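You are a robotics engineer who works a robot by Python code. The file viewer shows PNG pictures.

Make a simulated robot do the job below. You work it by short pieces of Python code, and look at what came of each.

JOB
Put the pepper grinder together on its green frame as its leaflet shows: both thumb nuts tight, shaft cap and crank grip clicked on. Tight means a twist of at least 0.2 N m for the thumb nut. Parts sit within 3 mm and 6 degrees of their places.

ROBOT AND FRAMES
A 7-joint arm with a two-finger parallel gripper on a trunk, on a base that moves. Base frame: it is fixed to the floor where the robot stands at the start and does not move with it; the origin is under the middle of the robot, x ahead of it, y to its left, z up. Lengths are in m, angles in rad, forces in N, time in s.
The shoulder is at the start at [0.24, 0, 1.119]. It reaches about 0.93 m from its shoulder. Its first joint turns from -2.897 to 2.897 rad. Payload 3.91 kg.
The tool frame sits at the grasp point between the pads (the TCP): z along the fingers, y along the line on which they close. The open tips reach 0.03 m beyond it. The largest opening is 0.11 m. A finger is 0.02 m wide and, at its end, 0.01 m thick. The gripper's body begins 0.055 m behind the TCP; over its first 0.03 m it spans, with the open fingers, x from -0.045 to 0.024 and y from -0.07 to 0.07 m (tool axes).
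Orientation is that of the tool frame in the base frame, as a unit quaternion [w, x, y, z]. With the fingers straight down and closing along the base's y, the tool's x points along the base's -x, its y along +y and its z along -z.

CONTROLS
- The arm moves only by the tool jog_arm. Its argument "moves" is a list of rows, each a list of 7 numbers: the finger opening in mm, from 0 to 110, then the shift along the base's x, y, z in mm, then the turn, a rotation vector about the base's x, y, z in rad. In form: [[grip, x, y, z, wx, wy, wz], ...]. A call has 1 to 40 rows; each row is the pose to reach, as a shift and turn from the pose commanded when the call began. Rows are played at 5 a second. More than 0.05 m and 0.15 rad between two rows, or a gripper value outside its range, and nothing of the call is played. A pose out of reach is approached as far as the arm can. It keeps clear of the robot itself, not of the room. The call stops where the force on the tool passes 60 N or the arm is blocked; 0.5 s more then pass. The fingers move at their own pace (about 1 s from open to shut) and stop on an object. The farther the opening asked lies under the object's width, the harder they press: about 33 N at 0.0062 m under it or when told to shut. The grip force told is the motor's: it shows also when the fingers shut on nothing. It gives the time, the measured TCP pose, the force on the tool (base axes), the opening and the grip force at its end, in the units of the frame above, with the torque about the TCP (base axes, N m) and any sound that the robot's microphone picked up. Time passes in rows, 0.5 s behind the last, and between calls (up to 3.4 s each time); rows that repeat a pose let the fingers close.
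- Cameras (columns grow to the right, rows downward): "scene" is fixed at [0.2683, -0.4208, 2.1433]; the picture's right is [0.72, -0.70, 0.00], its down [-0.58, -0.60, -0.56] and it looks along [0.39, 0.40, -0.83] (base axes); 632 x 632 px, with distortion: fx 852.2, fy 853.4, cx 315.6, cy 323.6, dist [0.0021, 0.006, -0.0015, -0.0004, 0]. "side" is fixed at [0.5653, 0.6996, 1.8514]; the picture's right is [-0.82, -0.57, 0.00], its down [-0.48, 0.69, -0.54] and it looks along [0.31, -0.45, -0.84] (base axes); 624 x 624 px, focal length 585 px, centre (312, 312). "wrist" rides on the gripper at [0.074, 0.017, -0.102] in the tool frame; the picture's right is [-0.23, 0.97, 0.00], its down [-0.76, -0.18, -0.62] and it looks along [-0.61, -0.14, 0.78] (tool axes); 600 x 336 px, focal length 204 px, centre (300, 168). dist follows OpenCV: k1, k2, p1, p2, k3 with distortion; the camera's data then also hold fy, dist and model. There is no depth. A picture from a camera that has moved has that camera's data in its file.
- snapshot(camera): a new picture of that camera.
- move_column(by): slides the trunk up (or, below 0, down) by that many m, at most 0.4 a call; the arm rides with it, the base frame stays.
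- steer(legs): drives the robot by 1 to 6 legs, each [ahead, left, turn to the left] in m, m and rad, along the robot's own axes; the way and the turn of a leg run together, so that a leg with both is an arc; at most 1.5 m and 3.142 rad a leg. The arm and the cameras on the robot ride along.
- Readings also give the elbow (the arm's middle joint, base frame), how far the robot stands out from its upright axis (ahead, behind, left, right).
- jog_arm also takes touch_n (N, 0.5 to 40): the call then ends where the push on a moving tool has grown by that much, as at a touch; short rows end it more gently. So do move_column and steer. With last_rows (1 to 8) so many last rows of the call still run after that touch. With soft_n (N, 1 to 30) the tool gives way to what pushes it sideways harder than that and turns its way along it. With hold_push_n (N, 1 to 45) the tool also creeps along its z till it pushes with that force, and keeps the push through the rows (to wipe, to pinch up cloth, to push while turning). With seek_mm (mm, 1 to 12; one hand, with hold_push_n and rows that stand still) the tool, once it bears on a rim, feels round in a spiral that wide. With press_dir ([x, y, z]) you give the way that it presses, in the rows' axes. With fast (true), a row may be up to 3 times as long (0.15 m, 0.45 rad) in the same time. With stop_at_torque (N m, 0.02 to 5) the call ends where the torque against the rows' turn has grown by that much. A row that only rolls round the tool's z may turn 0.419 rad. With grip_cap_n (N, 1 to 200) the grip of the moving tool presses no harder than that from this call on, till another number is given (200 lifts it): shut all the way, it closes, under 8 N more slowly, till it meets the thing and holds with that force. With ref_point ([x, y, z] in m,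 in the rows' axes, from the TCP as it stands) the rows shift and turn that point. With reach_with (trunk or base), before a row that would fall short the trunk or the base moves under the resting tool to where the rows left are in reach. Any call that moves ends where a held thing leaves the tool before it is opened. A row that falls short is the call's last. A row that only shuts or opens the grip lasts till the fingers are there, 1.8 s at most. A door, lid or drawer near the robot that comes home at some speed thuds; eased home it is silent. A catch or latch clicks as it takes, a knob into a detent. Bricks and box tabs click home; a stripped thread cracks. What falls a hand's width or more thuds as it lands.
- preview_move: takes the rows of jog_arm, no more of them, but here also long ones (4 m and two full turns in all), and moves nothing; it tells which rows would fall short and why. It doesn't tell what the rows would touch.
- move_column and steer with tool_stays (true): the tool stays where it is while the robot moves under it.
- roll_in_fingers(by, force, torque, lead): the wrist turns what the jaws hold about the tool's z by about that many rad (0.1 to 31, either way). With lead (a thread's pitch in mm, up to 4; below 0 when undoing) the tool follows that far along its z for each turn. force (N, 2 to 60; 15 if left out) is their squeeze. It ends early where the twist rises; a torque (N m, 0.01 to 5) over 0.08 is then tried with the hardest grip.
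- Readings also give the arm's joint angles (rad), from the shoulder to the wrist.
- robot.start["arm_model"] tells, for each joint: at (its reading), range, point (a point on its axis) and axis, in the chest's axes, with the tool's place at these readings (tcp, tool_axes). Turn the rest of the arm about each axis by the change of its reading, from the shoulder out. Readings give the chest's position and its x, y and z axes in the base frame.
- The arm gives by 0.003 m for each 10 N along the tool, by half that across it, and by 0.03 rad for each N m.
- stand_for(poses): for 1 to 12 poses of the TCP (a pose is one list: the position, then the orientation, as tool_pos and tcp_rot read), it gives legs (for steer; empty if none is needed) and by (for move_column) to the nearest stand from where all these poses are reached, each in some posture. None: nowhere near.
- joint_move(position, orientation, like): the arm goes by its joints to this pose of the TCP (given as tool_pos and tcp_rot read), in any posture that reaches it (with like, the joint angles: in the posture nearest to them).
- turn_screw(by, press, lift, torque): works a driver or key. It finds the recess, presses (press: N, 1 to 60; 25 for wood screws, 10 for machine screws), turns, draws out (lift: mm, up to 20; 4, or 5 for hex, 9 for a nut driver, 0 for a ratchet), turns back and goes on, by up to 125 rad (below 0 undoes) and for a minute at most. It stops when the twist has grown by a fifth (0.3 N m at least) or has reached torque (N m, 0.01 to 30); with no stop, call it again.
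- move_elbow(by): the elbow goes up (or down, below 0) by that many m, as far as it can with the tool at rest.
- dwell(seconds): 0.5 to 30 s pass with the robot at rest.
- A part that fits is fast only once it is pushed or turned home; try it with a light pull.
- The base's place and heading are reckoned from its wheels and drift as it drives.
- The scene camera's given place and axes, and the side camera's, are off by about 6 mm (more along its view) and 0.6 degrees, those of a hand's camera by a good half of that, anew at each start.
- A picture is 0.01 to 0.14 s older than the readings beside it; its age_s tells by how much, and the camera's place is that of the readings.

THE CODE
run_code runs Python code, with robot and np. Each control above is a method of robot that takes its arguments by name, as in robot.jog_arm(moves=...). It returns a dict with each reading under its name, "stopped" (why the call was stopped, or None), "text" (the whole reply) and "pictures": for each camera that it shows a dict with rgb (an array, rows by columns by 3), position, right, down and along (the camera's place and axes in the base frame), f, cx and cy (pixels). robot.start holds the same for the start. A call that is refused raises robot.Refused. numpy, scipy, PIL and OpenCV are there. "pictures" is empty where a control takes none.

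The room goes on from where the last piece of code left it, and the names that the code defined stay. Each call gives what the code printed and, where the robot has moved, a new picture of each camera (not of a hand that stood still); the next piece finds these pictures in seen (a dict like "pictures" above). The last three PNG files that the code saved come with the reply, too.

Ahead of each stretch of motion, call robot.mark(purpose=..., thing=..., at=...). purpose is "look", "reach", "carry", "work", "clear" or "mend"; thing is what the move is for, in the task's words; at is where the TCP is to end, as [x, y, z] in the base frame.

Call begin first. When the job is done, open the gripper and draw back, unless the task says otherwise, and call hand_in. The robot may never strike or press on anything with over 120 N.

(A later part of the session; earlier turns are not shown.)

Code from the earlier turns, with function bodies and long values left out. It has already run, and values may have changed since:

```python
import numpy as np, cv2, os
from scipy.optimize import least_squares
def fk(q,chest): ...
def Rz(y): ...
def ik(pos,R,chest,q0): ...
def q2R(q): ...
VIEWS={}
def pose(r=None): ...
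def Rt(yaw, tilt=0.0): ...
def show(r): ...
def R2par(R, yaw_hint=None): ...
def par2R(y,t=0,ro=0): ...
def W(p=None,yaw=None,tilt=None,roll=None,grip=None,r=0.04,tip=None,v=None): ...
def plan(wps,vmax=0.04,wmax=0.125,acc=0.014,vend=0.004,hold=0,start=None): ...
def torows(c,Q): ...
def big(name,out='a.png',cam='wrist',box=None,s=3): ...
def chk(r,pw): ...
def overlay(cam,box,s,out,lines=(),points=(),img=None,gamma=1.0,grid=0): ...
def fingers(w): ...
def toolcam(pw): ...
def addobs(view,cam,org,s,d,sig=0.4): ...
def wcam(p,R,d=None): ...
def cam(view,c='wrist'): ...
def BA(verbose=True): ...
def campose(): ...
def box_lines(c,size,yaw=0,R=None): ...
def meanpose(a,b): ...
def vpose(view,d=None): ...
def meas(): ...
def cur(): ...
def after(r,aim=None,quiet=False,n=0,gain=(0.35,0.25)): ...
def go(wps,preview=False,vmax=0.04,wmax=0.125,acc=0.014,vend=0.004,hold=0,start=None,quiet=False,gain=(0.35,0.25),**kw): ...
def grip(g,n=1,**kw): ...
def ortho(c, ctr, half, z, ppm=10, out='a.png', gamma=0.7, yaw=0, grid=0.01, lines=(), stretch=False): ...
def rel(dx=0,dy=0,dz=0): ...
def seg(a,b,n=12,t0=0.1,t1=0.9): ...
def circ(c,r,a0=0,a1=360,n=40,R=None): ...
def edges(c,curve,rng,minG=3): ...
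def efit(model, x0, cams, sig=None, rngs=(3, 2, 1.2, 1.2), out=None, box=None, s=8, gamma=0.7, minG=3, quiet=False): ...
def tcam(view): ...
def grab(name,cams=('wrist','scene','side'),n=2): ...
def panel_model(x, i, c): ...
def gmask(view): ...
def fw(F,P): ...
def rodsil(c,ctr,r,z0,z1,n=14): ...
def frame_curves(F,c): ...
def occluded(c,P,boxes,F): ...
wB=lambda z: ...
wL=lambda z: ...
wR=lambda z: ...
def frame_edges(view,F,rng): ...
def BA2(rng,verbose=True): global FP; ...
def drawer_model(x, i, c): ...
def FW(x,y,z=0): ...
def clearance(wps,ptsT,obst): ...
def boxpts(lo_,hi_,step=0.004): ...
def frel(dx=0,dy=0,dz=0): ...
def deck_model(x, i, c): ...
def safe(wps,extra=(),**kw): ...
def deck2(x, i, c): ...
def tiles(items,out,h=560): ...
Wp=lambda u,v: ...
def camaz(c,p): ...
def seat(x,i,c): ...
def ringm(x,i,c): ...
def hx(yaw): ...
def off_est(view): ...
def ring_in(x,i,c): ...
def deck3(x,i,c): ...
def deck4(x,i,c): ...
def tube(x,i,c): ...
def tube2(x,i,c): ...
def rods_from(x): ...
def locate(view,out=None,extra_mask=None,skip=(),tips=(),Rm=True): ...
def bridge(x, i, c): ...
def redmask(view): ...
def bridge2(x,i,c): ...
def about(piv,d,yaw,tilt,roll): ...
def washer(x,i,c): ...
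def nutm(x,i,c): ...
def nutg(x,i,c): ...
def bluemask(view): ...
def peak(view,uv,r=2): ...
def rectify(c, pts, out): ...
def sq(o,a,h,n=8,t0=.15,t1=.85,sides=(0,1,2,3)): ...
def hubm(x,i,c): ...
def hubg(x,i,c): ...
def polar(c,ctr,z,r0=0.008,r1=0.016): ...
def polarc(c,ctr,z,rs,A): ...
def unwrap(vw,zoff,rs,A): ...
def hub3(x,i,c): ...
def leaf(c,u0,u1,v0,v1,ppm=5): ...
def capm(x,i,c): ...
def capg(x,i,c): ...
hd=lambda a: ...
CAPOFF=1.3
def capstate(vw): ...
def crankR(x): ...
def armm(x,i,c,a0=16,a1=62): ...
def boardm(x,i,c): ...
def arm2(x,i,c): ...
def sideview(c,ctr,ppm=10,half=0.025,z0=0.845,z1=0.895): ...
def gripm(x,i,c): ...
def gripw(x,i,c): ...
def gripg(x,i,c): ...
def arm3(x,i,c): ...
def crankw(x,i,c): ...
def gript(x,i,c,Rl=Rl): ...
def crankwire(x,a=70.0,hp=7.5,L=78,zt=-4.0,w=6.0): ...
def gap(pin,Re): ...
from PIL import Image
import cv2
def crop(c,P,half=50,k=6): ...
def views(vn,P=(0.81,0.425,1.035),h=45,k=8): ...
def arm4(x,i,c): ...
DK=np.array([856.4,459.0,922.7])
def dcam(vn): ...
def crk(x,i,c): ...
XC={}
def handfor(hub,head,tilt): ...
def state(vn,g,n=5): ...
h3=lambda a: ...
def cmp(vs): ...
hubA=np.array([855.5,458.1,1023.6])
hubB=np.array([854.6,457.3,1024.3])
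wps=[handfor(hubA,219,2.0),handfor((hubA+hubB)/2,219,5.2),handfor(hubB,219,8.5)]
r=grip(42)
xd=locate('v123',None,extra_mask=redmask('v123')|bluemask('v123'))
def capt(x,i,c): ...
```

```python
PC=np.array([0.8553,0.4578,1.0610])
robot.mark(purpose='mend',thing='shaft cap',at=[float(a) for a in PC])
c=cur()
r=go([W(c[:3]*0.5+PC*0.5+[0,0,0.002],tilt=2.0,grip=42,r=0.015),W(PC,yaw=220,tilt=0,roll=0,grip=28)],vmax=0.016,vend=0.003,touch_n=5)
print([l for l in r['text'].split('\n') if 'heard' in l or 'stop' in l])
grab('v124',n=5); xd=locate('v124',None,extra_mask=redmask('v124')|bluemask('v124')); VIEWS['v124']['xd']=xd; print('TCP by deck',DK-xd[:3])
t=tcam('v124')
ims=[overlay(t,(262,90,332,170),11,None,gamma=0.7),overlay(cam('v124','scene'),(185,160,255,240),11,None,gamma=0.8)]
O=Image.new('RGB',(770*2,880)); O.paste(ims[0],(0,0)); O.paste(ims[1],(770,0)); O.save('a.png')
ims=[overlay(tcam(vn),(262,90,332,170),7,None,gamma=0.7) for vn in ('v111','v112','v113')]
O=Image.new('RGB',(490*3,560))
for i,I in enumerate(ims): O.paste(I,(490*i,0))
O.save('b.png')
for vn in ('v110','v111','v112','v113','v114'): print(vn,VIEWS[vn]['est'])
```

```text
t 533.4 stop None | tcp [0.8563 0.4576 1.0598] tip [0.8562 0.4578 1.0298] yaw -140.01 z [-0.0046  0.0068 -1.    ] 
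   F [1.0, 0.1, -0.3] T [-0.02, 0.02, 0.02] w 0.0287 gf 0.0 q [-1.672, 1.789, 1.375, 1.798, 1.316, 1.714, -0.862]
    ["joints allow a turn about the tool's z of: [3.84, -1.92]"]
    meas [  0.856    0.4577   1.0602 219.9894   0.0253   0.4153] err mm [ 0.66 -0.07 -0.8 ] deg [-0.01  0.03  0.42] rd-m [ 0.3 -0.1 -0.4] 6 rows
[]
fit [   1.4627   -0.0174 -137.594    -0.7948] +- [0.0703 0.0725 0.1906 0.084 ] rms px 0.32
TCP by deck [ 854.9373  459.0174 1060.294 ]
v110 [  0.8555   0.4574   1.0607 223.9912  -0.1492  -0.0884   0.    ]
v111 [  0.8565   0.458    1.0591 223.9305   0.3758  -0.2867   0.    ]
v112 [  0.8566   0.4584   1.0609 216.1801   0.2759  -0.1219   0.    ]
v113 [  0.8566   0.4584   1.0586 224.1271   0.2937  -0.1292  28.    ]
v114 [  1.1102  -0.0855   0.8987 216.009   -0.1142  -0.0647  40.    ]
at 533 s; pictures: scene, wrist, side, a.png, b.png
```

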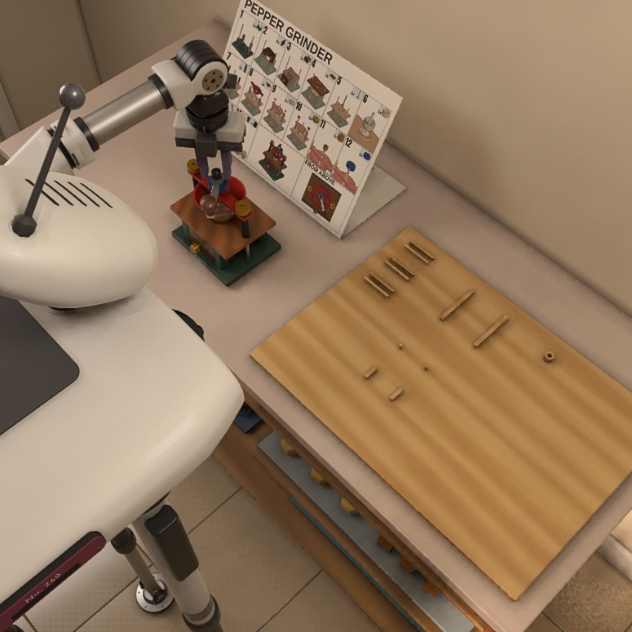

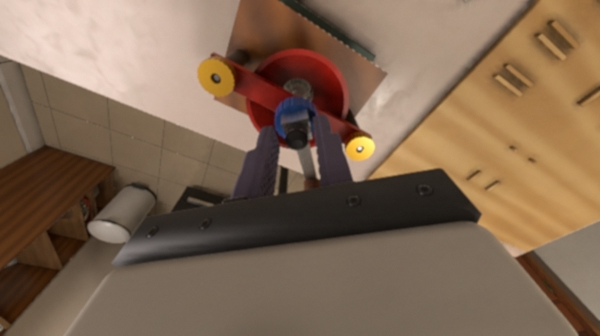

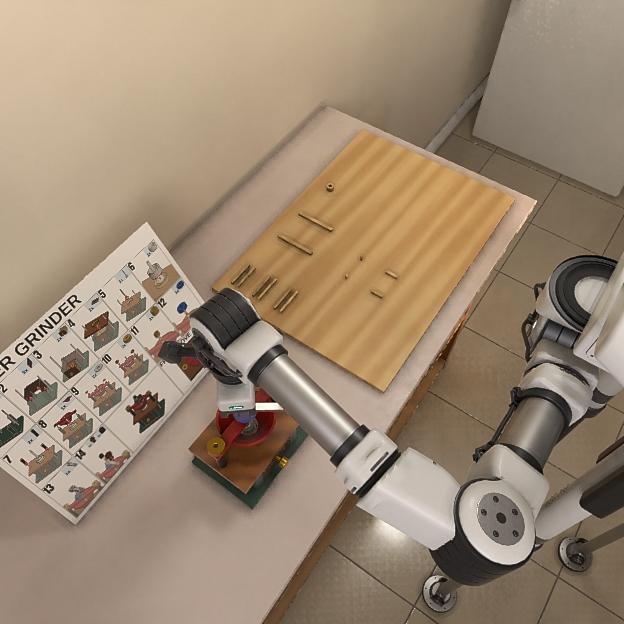

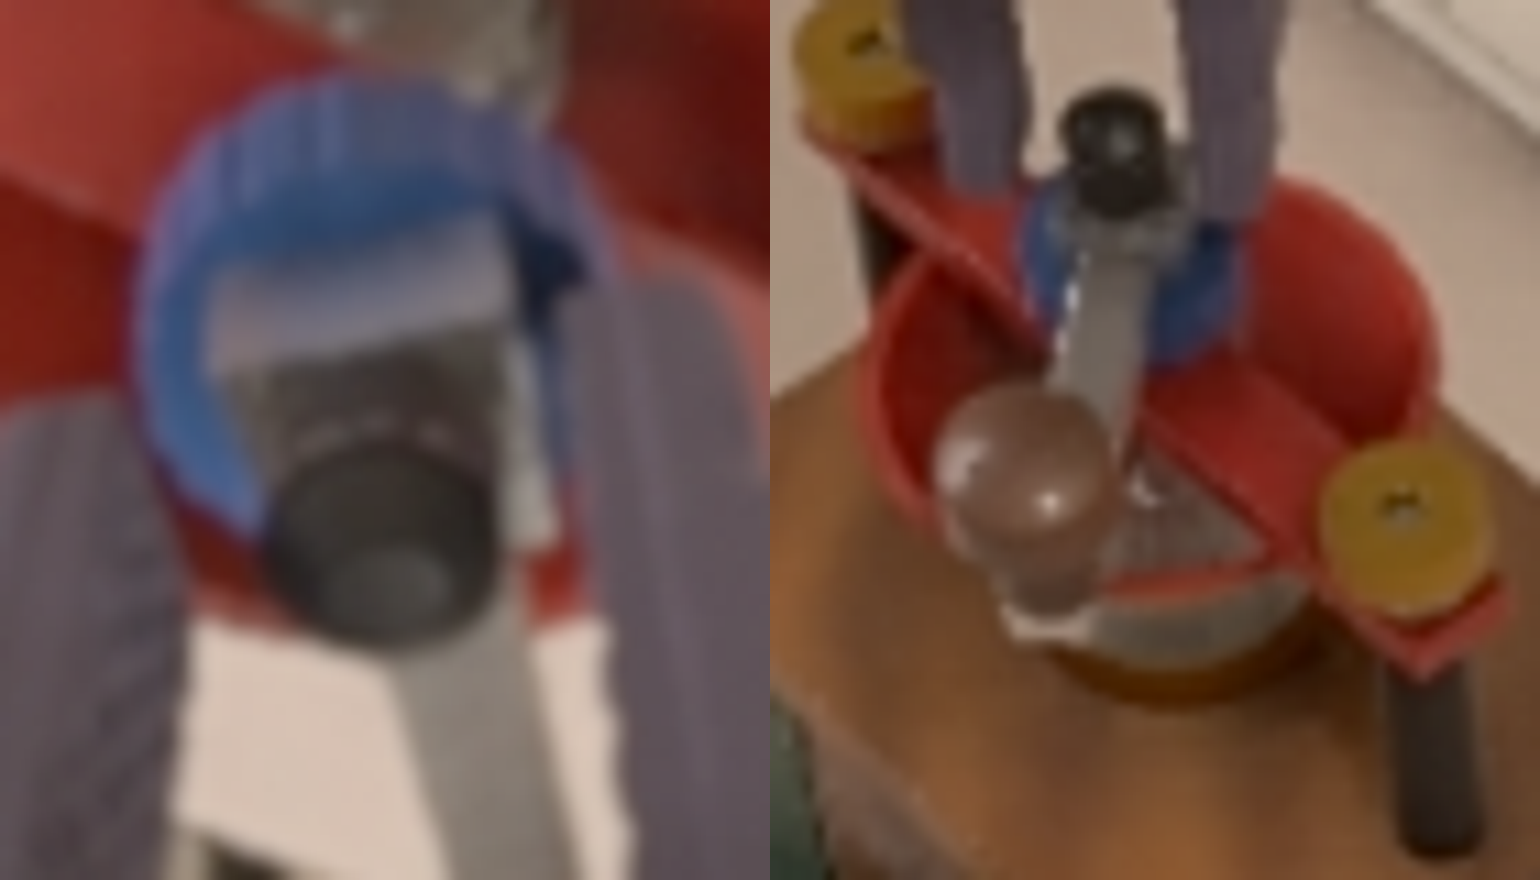

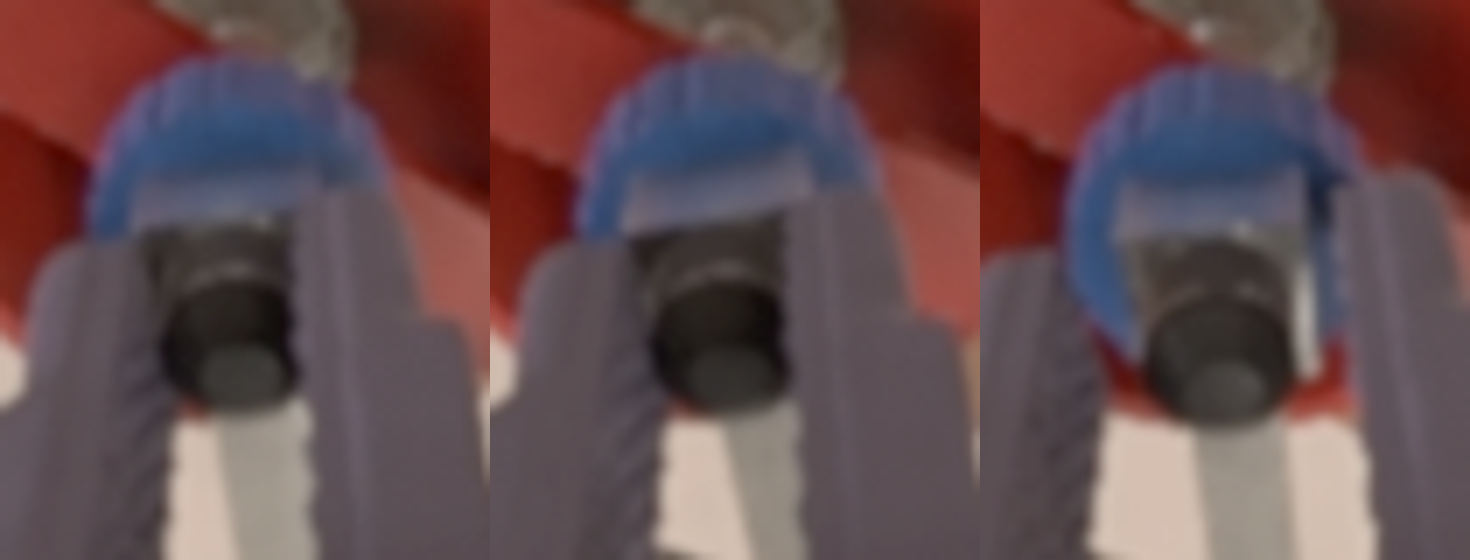

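```python
hs=lambda r:print([l for l in r['text'].split('\n') if 'heard' in l or 'stop' in l])
r=grip(0); hs(r)
PC0=cur()[:3].copy()
robot.mark(purpose='work',thing='shaft cap',at=[float(a) for a in PC0-[0,0,0.003]])
r=go([W(PC0+np.array([0.2,0.0,-11.5])/1000,roll=0.0)],vmax=0.0012,vend=0.001,hold=1,touch_n=21); hs(r)
def cs(vn,prev=()):
    grab(vn,n=5); xd=locate(vn,None,extra_mask=redmask(vn)|bluemask(vn)); VIEWS[vn]['xd']=xd; print('TCP by deck',DK-xd[:3])
    vs=list(prev)+[vn]; O=Image.new('RGB',(490*len(vs),1120))
    for i,v in enumerate(vs):
        O.paste(overlay(tcam(v),(262,90,332,170),7,None,gamma=0.7),(490*i,0)); O.paste(overlay(cam(v,'scene'),(185,160,255,240),7,None,gamma=0.8),(490*i,560))
    O.save('a.png')
cs('v125',('v111','v124'))
```

```text
t 534.0 stop None | tcp [0.8563 0.4577 1.0598] tip [0.8562 0.4578 1.0298] yaw -140.01 z [-0.0039  0.005  -1.    ] 
   F [0.1, 0.0, 0.0] T [0.03, 0.0, 0.01] w 0.016 gf 33.3 q [-1.672, 1.789, 1.375, 1.798, 1.316, 1.714, -0.862]
    ['mean force: [0.27, -0.07, 0.18]', "joints allow a turn about the tool's z of: [3.84, -1.92]"]
    meas [  0.856    0.4578   1.0602 219.9923   0.0015   0.3623] err mm [ 0.42 -0.   -0.51] deg [-0.01 -0.    0.26] rd-m [ 0.3 -0.1 -0.4] 0 rows
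[]
t 536.4 stop None | tcp [0.8556 0.4563 1.0578] tip [0.8558 0.4564 1.0278] yaw -140.01 z [ 0.0075  0.0027 -1.    ] 
   F [-0.2, 0.2, 20.8] T [0.0, 0.04, -0.04] w 0.016 gf 33.1 q [-1.677, 1.78, 1.375, 1.803, 1.323, 1.702, -0.862]
    ["joints allow a turn about the tool's z of: [3.84, -2.094]", 'heard: snap']
    meas [  0.855    0.4567   1.058  219.9777   0.426   -0.2163] err mm [-0.83 -1.12  8.95] deg [-0.02  0.42 -0.22] rd-m [ 0.6 -0.4 -0.2] 11 rows
['heard: snap']
fit [   1.5079    0.5395 -135.9626   -0.7646] +- [0.0772 0.0824 0.2197 0.1055] rms px 0.32
TCP by deck [ 854.8921  458.4605 1058.6626]
at 536 s; pictures: scene, wrist, side, a.png
```

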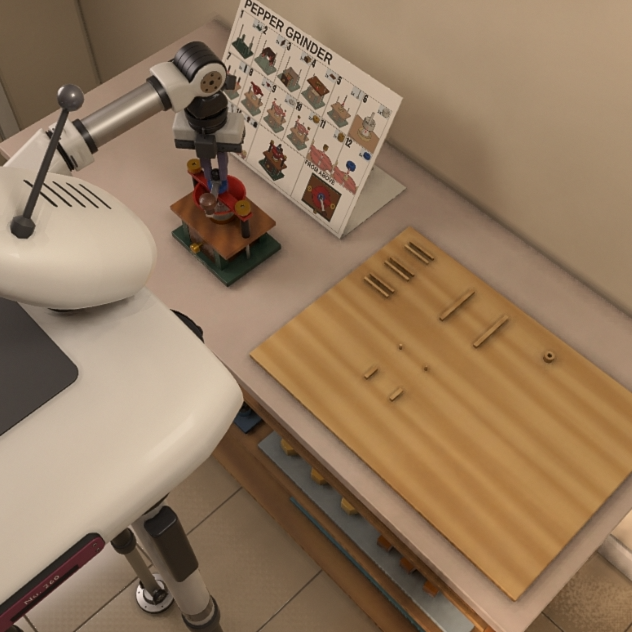

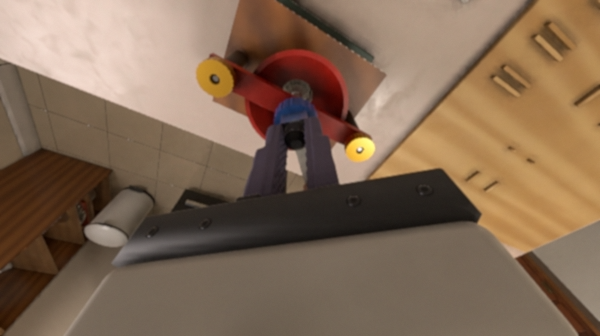

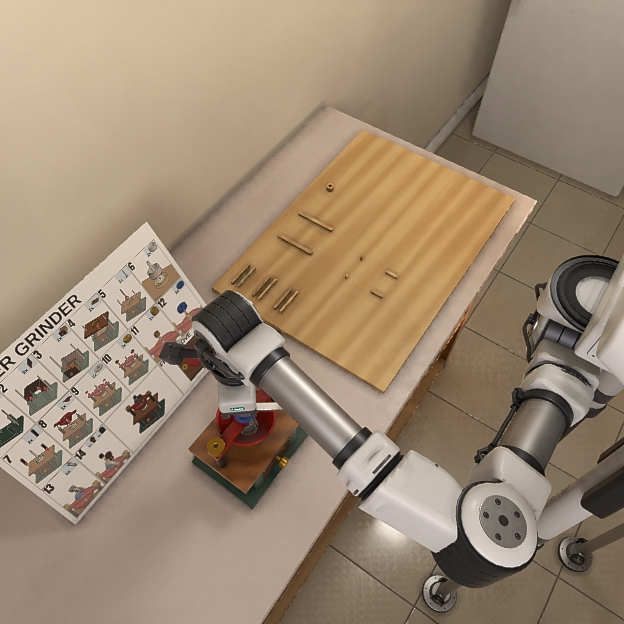

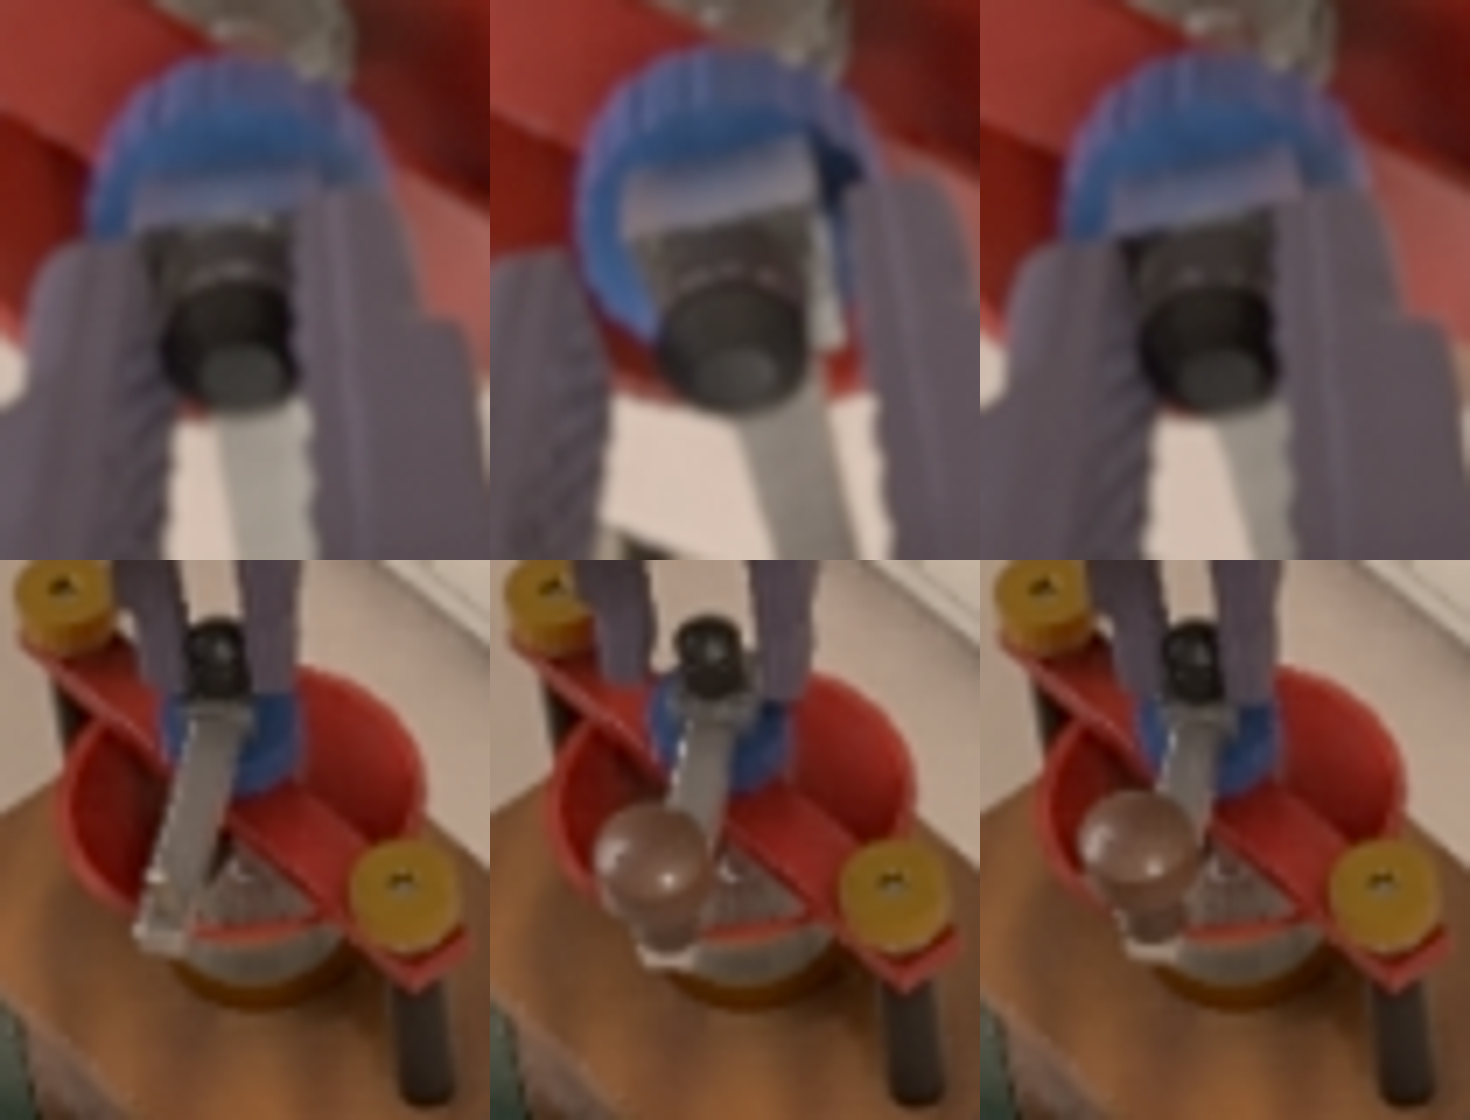

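```python
P3=cur()[:3].copy()
r=go([W(P3+np.array([0.3,0.3,10.8])/1000)],vmax=0.003,vend=0.001,hold=3); hs(r)
cs('v126',('v124','v125'))
```

```text
t 537.8 stop None | tcp [0.8554 0.4583 1.0594] tip [0.8554 0.4582 1.0294] yaw -140.01 z [ 0.0014 -0.0038 -1.    ] 
   F [-1.0, -0.7, -0.5] T [-0.12, 0.1, 0.0] w 0.016 gf 33.1 q [-1.676, 1.784, 1.374, 1.794, 1.312, 1.709, -0.857]
    ['mean force: [-0.75, -0.66, -0.21]', "joints allow a turn about the tool's z of: [3.84, -1.92]"]
    meas [  0.8556   0.4585   1.059  219.9581  -0.0714  -0.219 ] err mm [ 0.28  1.58 -9.78] deg [-0.02 -0.5  -0.  ] rd-m [-0.2 -0.2  0.4] 7 rows
[]
fit [   0.8406    0.01   -137.1566   -0.7384] +- [0.0829 0.0804 0.2292 0.1178] rms px 0.31
TCP by deck [ 855.5594  458.99   1059.8566]
at 538 s; pictures: scene, wrist, side, a.png
```

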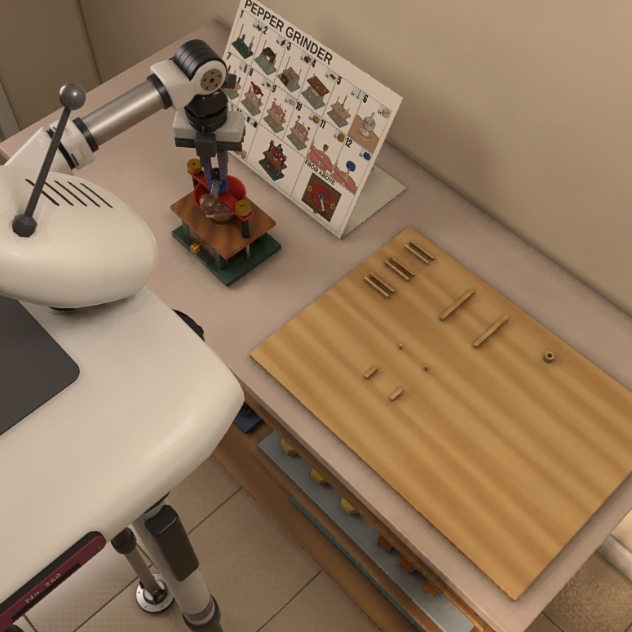

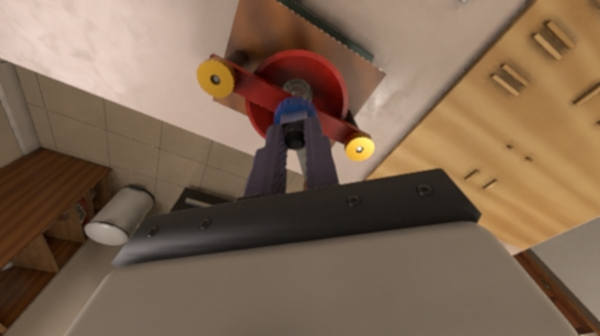

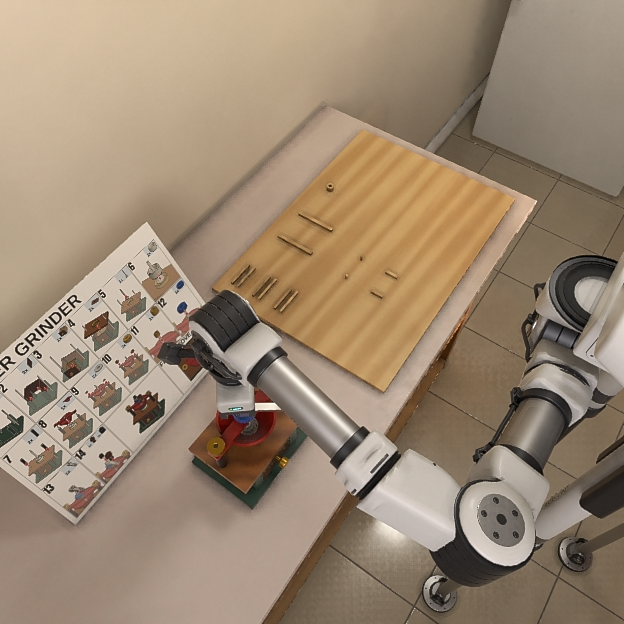

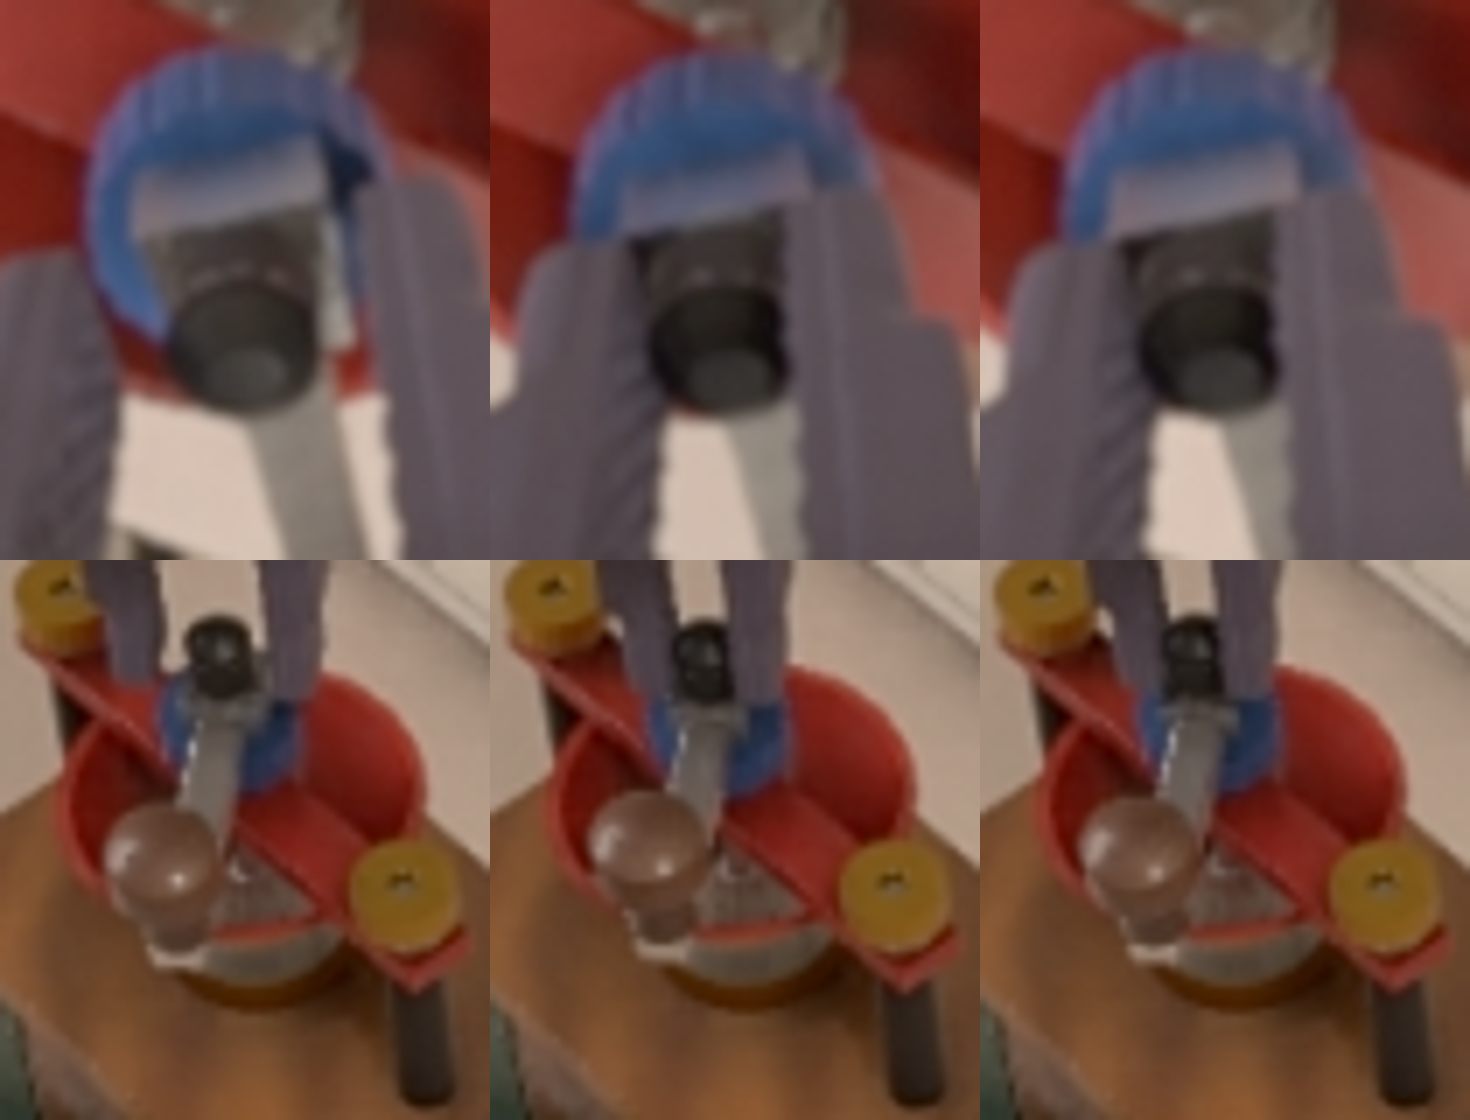

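```python
P4=cur()[:3].copy()
r=go([W(P4+np.array([0.0,-0.2,-2.4])/1000)],vmax=0.0012,vend=0.001,hold=2); hs(r)
cs('v127',('v125','v126'))
def arm5(x,i,c):
    R=crankR(np.r_[x[:5],0]); o=x[:3]/1000; P=lambda a,b,z=0:o+R@np.array([a,b,z])/1000; w=5.9; zt=-4.0
    if i==0: return [seg(P(14,w,zt),P(36,w,zt),10,0,1),seg(P(14,-w,zt),P(36,-w,zt),10,0,1),seg(P(76.3,-w,-10.5),P(76.3,w,-10.5),8,.2,.8)]
    return [seg(P(26,w,zt),P(52,w,zt),14,0,1),seg(P(26,-w,zt),P(52,-w,zt),14,0,1)]
for vn,t0,z in (('v124',8.8,1024.2),('v125',4.5,1023.3),('v126',6,1023.6),('v127',4.5,1023.3)):
    x=efit(arm5,[854.6,457.2,z,218.5,t0],[cam(vn,'scene'),cam(vn,'side')],[.6,.6,.4,5,5],rngs=(2,1.5,1),out='b.png',s=14)
```

```text
t 539.0 stop None | tcp [0.8567 0.4578 1.0586] tip [0.8567 0.4577 1.0286] yaw -140.01 z [ 0.0014 -0.0038 -1.    ] 
   F [-1.3, -1.2, 3.0] T [-0.07, 0.14, -0.01] w 0.016 gf 32.9 q [-1.676, 1.784, 1.375, 1.796, 1.314, 1.707, -0.859]
    ['mean force: [-0.49, -0.97, 2.04]', "joints allow a turn about the tool's z of: [3.84, -1.92]"]
    meas [  0.8565   0.4575   1.0586 219.965   -0.0675  -0.1872] err mm [ 0.87 -0.86  1.95] deg [0.01 0.   0.03] rd-m [0.2 0.3 0. ] 5 rows
[]
fit [   0.8067   -0.099  -136.1221   -0.7807] +- [0.0849 0.082  0.2131 0.1237] rms px 0.32
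TCP by deck [ 855.5933  459.099  1058.8221]
fit [ 854.0385  456.3599 1024.2313  219.0353    8.8933] +- [0.3969 0.6026 0.3859 0.9139 1.0685] rms px 0.41
fit [ 856.8099  458.0724 1023.1591  216.9104    2.8018] +- [0.4809 0.6551 0.4479 0.8605 1.0552] rms px 0.28
fit [ 854.1788  456.4351 1023.7725  217.8276    5.8285] +- [0.3899 0.6209 0.4876 0.889  1.0755] rms px 0.35
fit [ 854.1695  456.8593 1023.3974  218.5557    4.9051] +- [0.4653 0.6079 0.4074 0.8794 1.0259] rms px 0.31
at 539 s; pictures: scene, wrist, side, a.png, b.png
```

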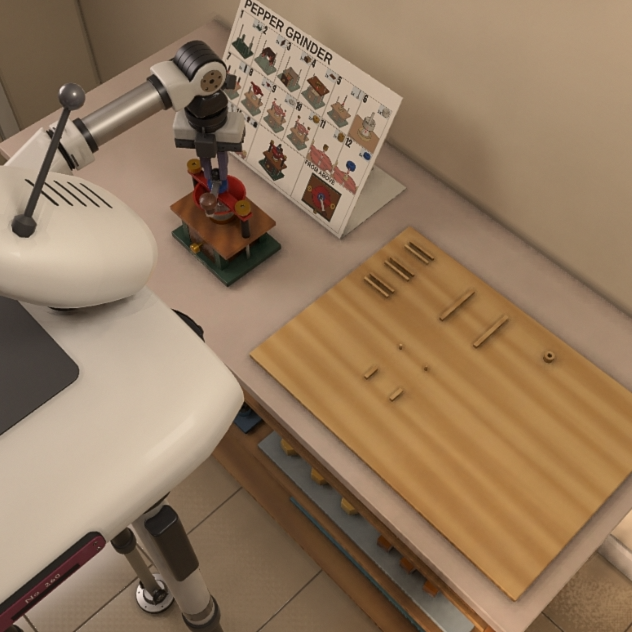

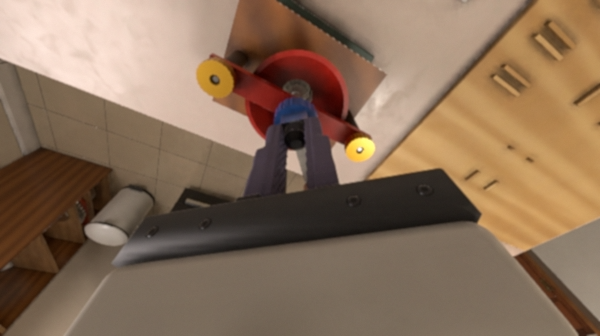

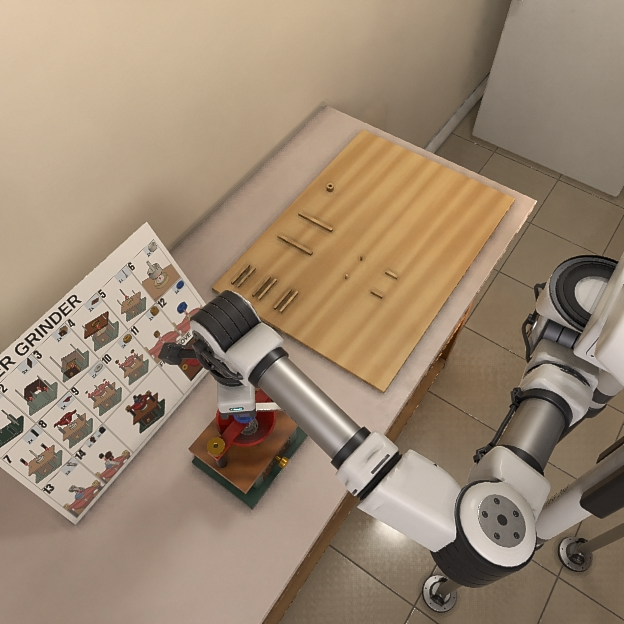

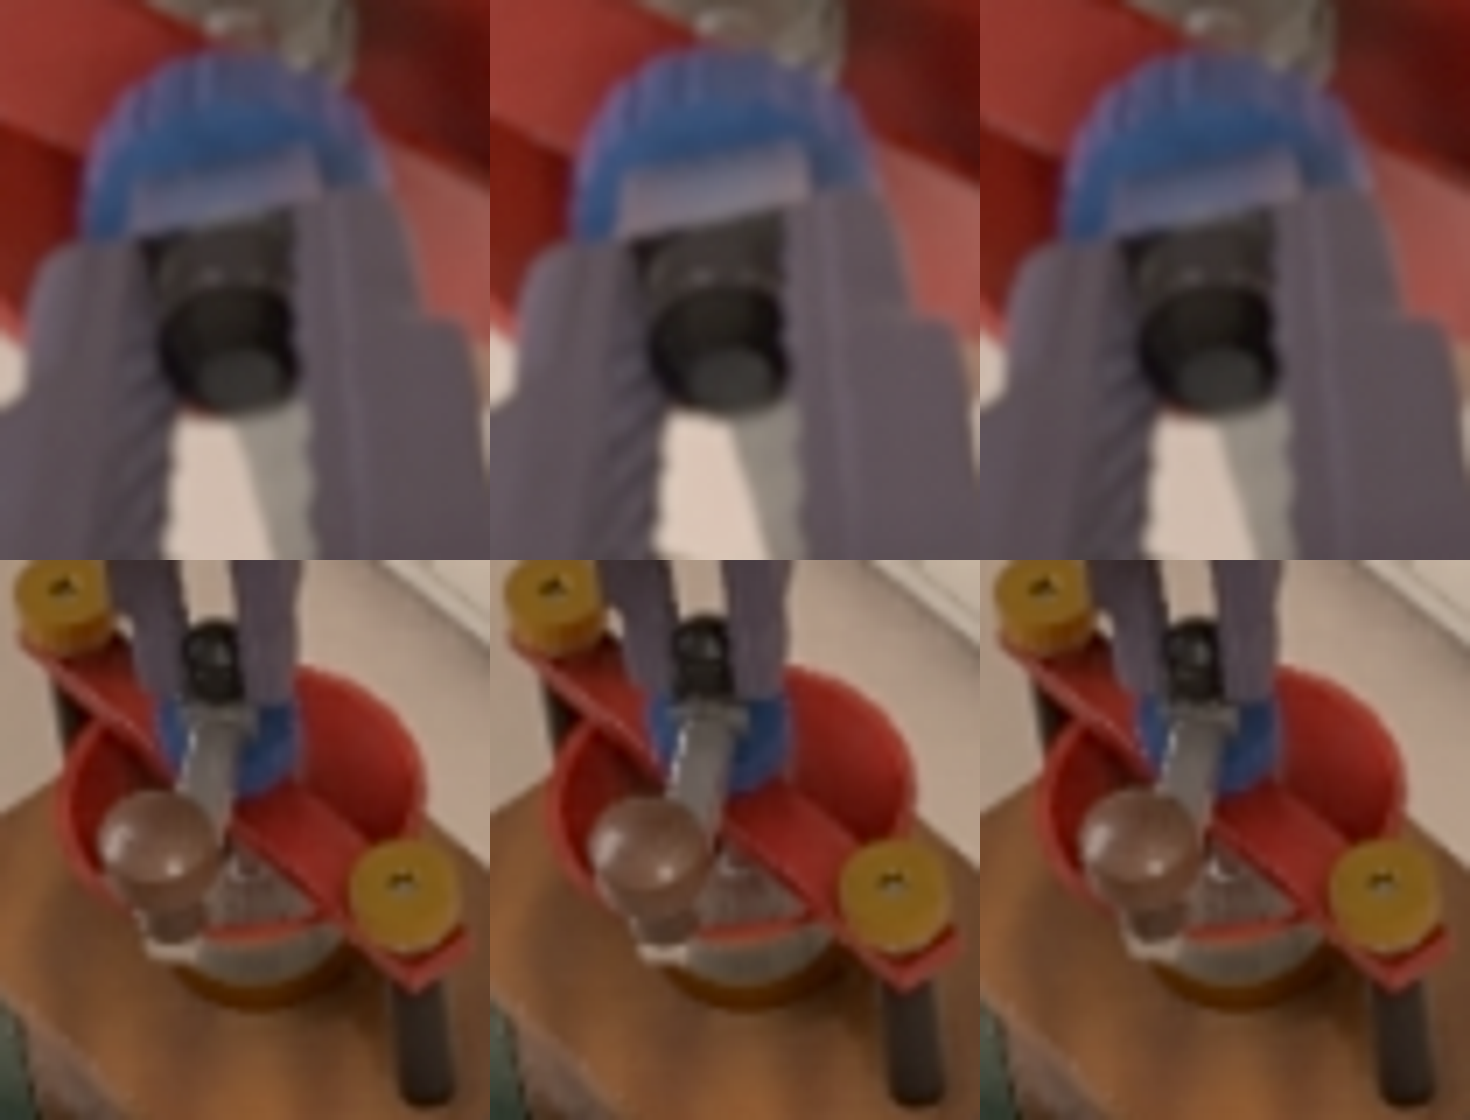

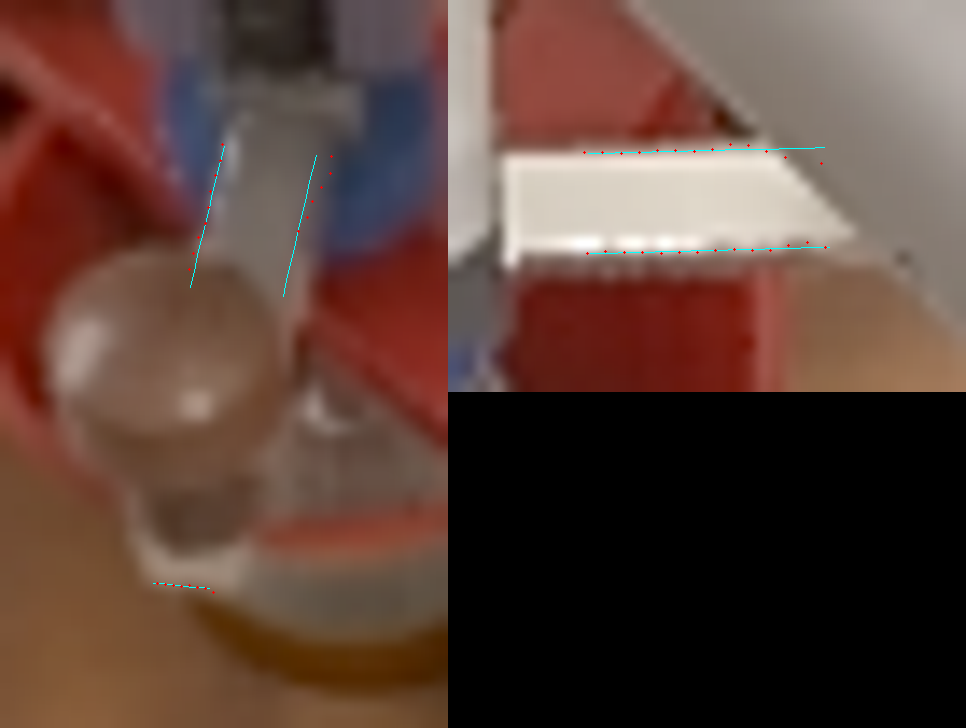

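```python
robot.mark(purpose='clear',thing='shaft cap',at=[float(a) for a in cur()[:3]])
r=grip(34); hs(r)
cs('v128',('v124','v127'))
x=efit(arm5,[854.6,457.2,1023.4,218.5,5],[cam('v128','scene'),cam('v128','side')],[.6,.6,.4,5,5],rngs=(2,1.5,1),out='b.png',s=14)
from scipy import ndimage
def shift(a,b,c,box):
    A=cv2.cvtColor(VIEWS[a][c]['rgb'],cv2.COLOR_RGB2GRAY).astype(np.float32); B=cv2.cvtColor(VIEWS[b][c]['rgb'],cv2.COLOR_RGB2GRAY).astype(np.float32)
    x0,y0,x1,y1=box; yy,xx=np.mgrid[y0:y1,x0:x1]; A=ndimage.gaussian_filter(A,0.6);B=ndimage.gaussian_filter(B,0.6)
    f=lambda p:(ndimage.map_coordinates(B,[yy+p[1],xx+p[0]],order=3)*p[2]-A[yy,xx]).ravel()
    return least_squares(f,[0,0,1],loss='soft_l1',f_scale=5,diff_step=None,x_scale=[1,1,.1]).x[:2]
for vn in ('v124','v125','v126','v128'): print(vn,shift('v127',vn,'scene',(201,195,215,208)),shift('v127',vn,'scene',(204,213,216,220)))
```

```text
t 539.7 stop None | tcp [0.8551 0.4572 1.0571] tip [0.8551 0.4571 1.0271] yaw -140.01 z [ 0.0014 -0.0038 -1.    ] 
   F [0.4, 0.3, -0.4] T [-0.01, 0.01, 0.0] w 0.0341 gf 0.1 q [-1.676, 1.782, 1.377, 1.798, 1.316, 1.705, -0.859]
    ['mean force: [-0.17, -0.3, 1.14]', "joints allow a turn about the tool's z of: [3.84, -1.92]"]
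    meas [  0.8554   0.4574   1.0573 219.9722  -0.0501  -0.2137] err mm [-0.57 -0.58  0.04] deg [ 0.01  0.02 -0.  ] rd-m [-0.3 -0.2 -0.2] 0 rows
[]
fit [   0.9209   -0.0921 -135.0173   -0.7013] +- [0.0692 0.0755 0.2041 0.0941] rms px 0.30
TCP by deck [ 855.4791  459.0921 1057.7173]
fit [ 854.5055  456.8733 1023.4614  218.4547    5.6317] +- [0.4211 0.5938 0.3897 0.8996 0.9723] rms px 0.33
v124 [0.352 2.29 ] [0.1659 0.8534]
v125 [0. 0.] [ 0. -0.]
v126 [0.0709 0.8146] [-0.0069  0.5972]
v128 [-0.0039  0.0876] [-0.0017  0.0074]
at 540 s; pictures: scene, wrist, side, a.png, b.png
```

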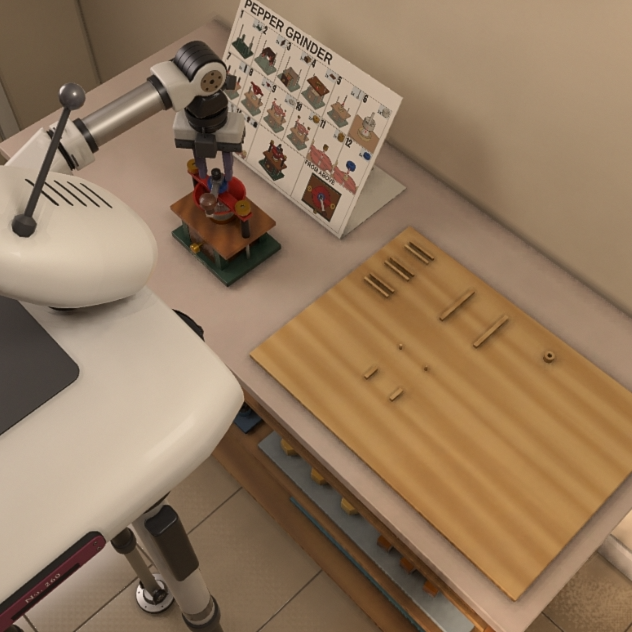

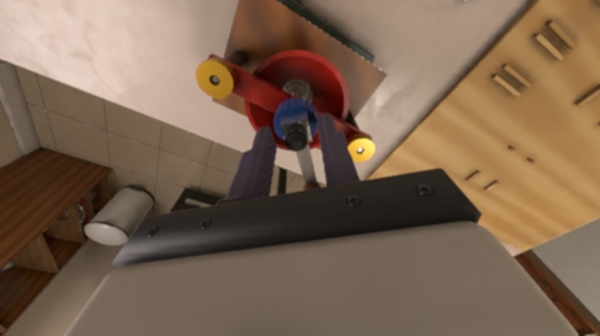

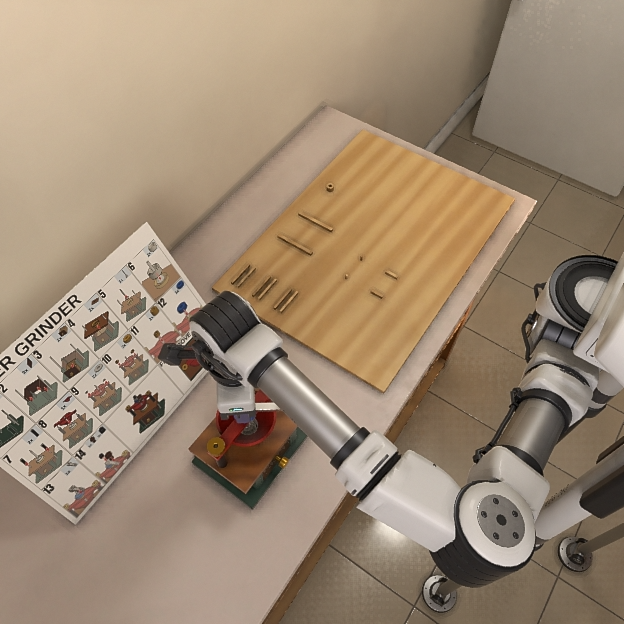

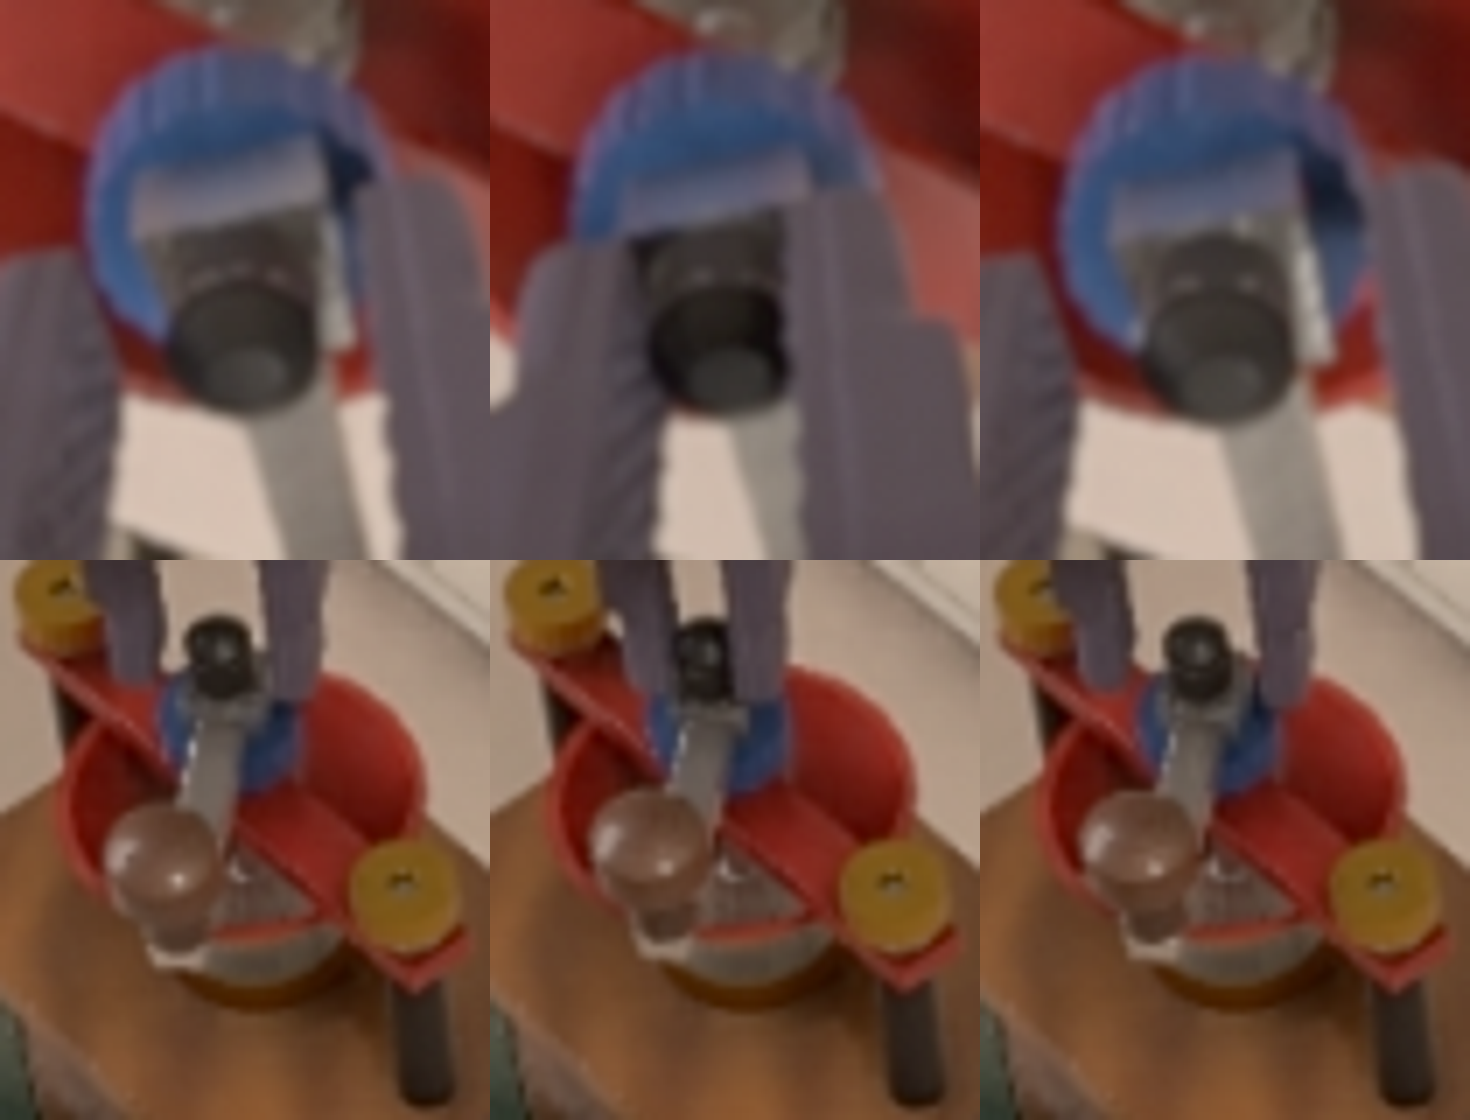

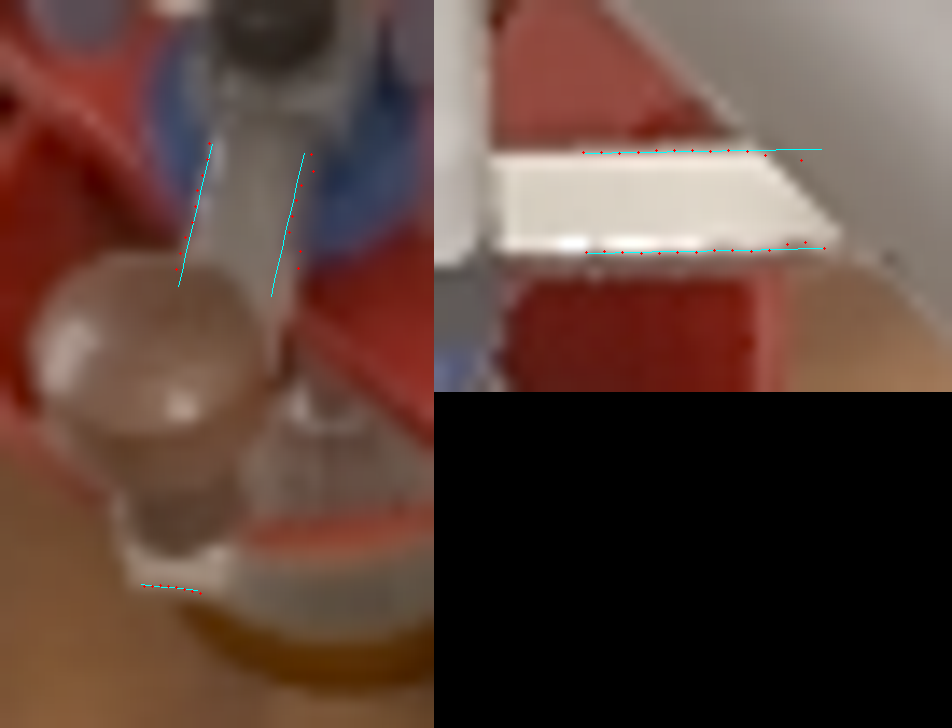

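```python
PE=np.array([0.85,0.33,1.17])
robot.mark(purpose='clear',thing='pepper grinder',at=[float(a) for a in PE])
c=cur()
wps=[W([c[0],c[1],1.155],grip=50,r=0.035),W(PE,grip=60)]
go(wps,preview=True)
r=go(wps,vmax=0.035,touch_n=None) if False else go(wps,vmax=0.035); hs(r)
grab('v129',n=8)
q=cam('v129','scene'); a=overlay(q,(160,140,295,295),6,None,gamma=0.8)
q=cam('v129','side'); b=overlay(q,(182,360,322,515),6,None,gamma=0.8)
O=Image.new('RGB',(a.width+b.width,a.height)); O.paste(a,(0,0)); O.paste(b,(a.width,0)); O.save('a.png')
```

```text
8 rows every row is in reach
t 542.1 stop None | tcp [0.8502 0.3303 1.1707] tip [0.8503 0.3304 1.1407] yaw -139.87 z [ 0.0031  0.0033 -1.    ] 
   F [0.7, 0.0, -0.1] T [0.0, 0.01, -0.04] w 0.063 gf 0.1 q [-1.587, 1.95, 1.14, 1.908, 1.059, 1.817, -1.169]
    ["joints allow a turn about the tool's z of: [4.189, 0.0]"]
    meas [  0.85     0.3309   1.1705 220.1022   0.2758   0.0183] err mm [0.03 0.86 0.51] deg [0.14 0.34 0.23] rd-m [ 0.2 -0.6  0.2] 9 rows
[]
at 542 s; pictures: scene, wrist, side, a.png
```

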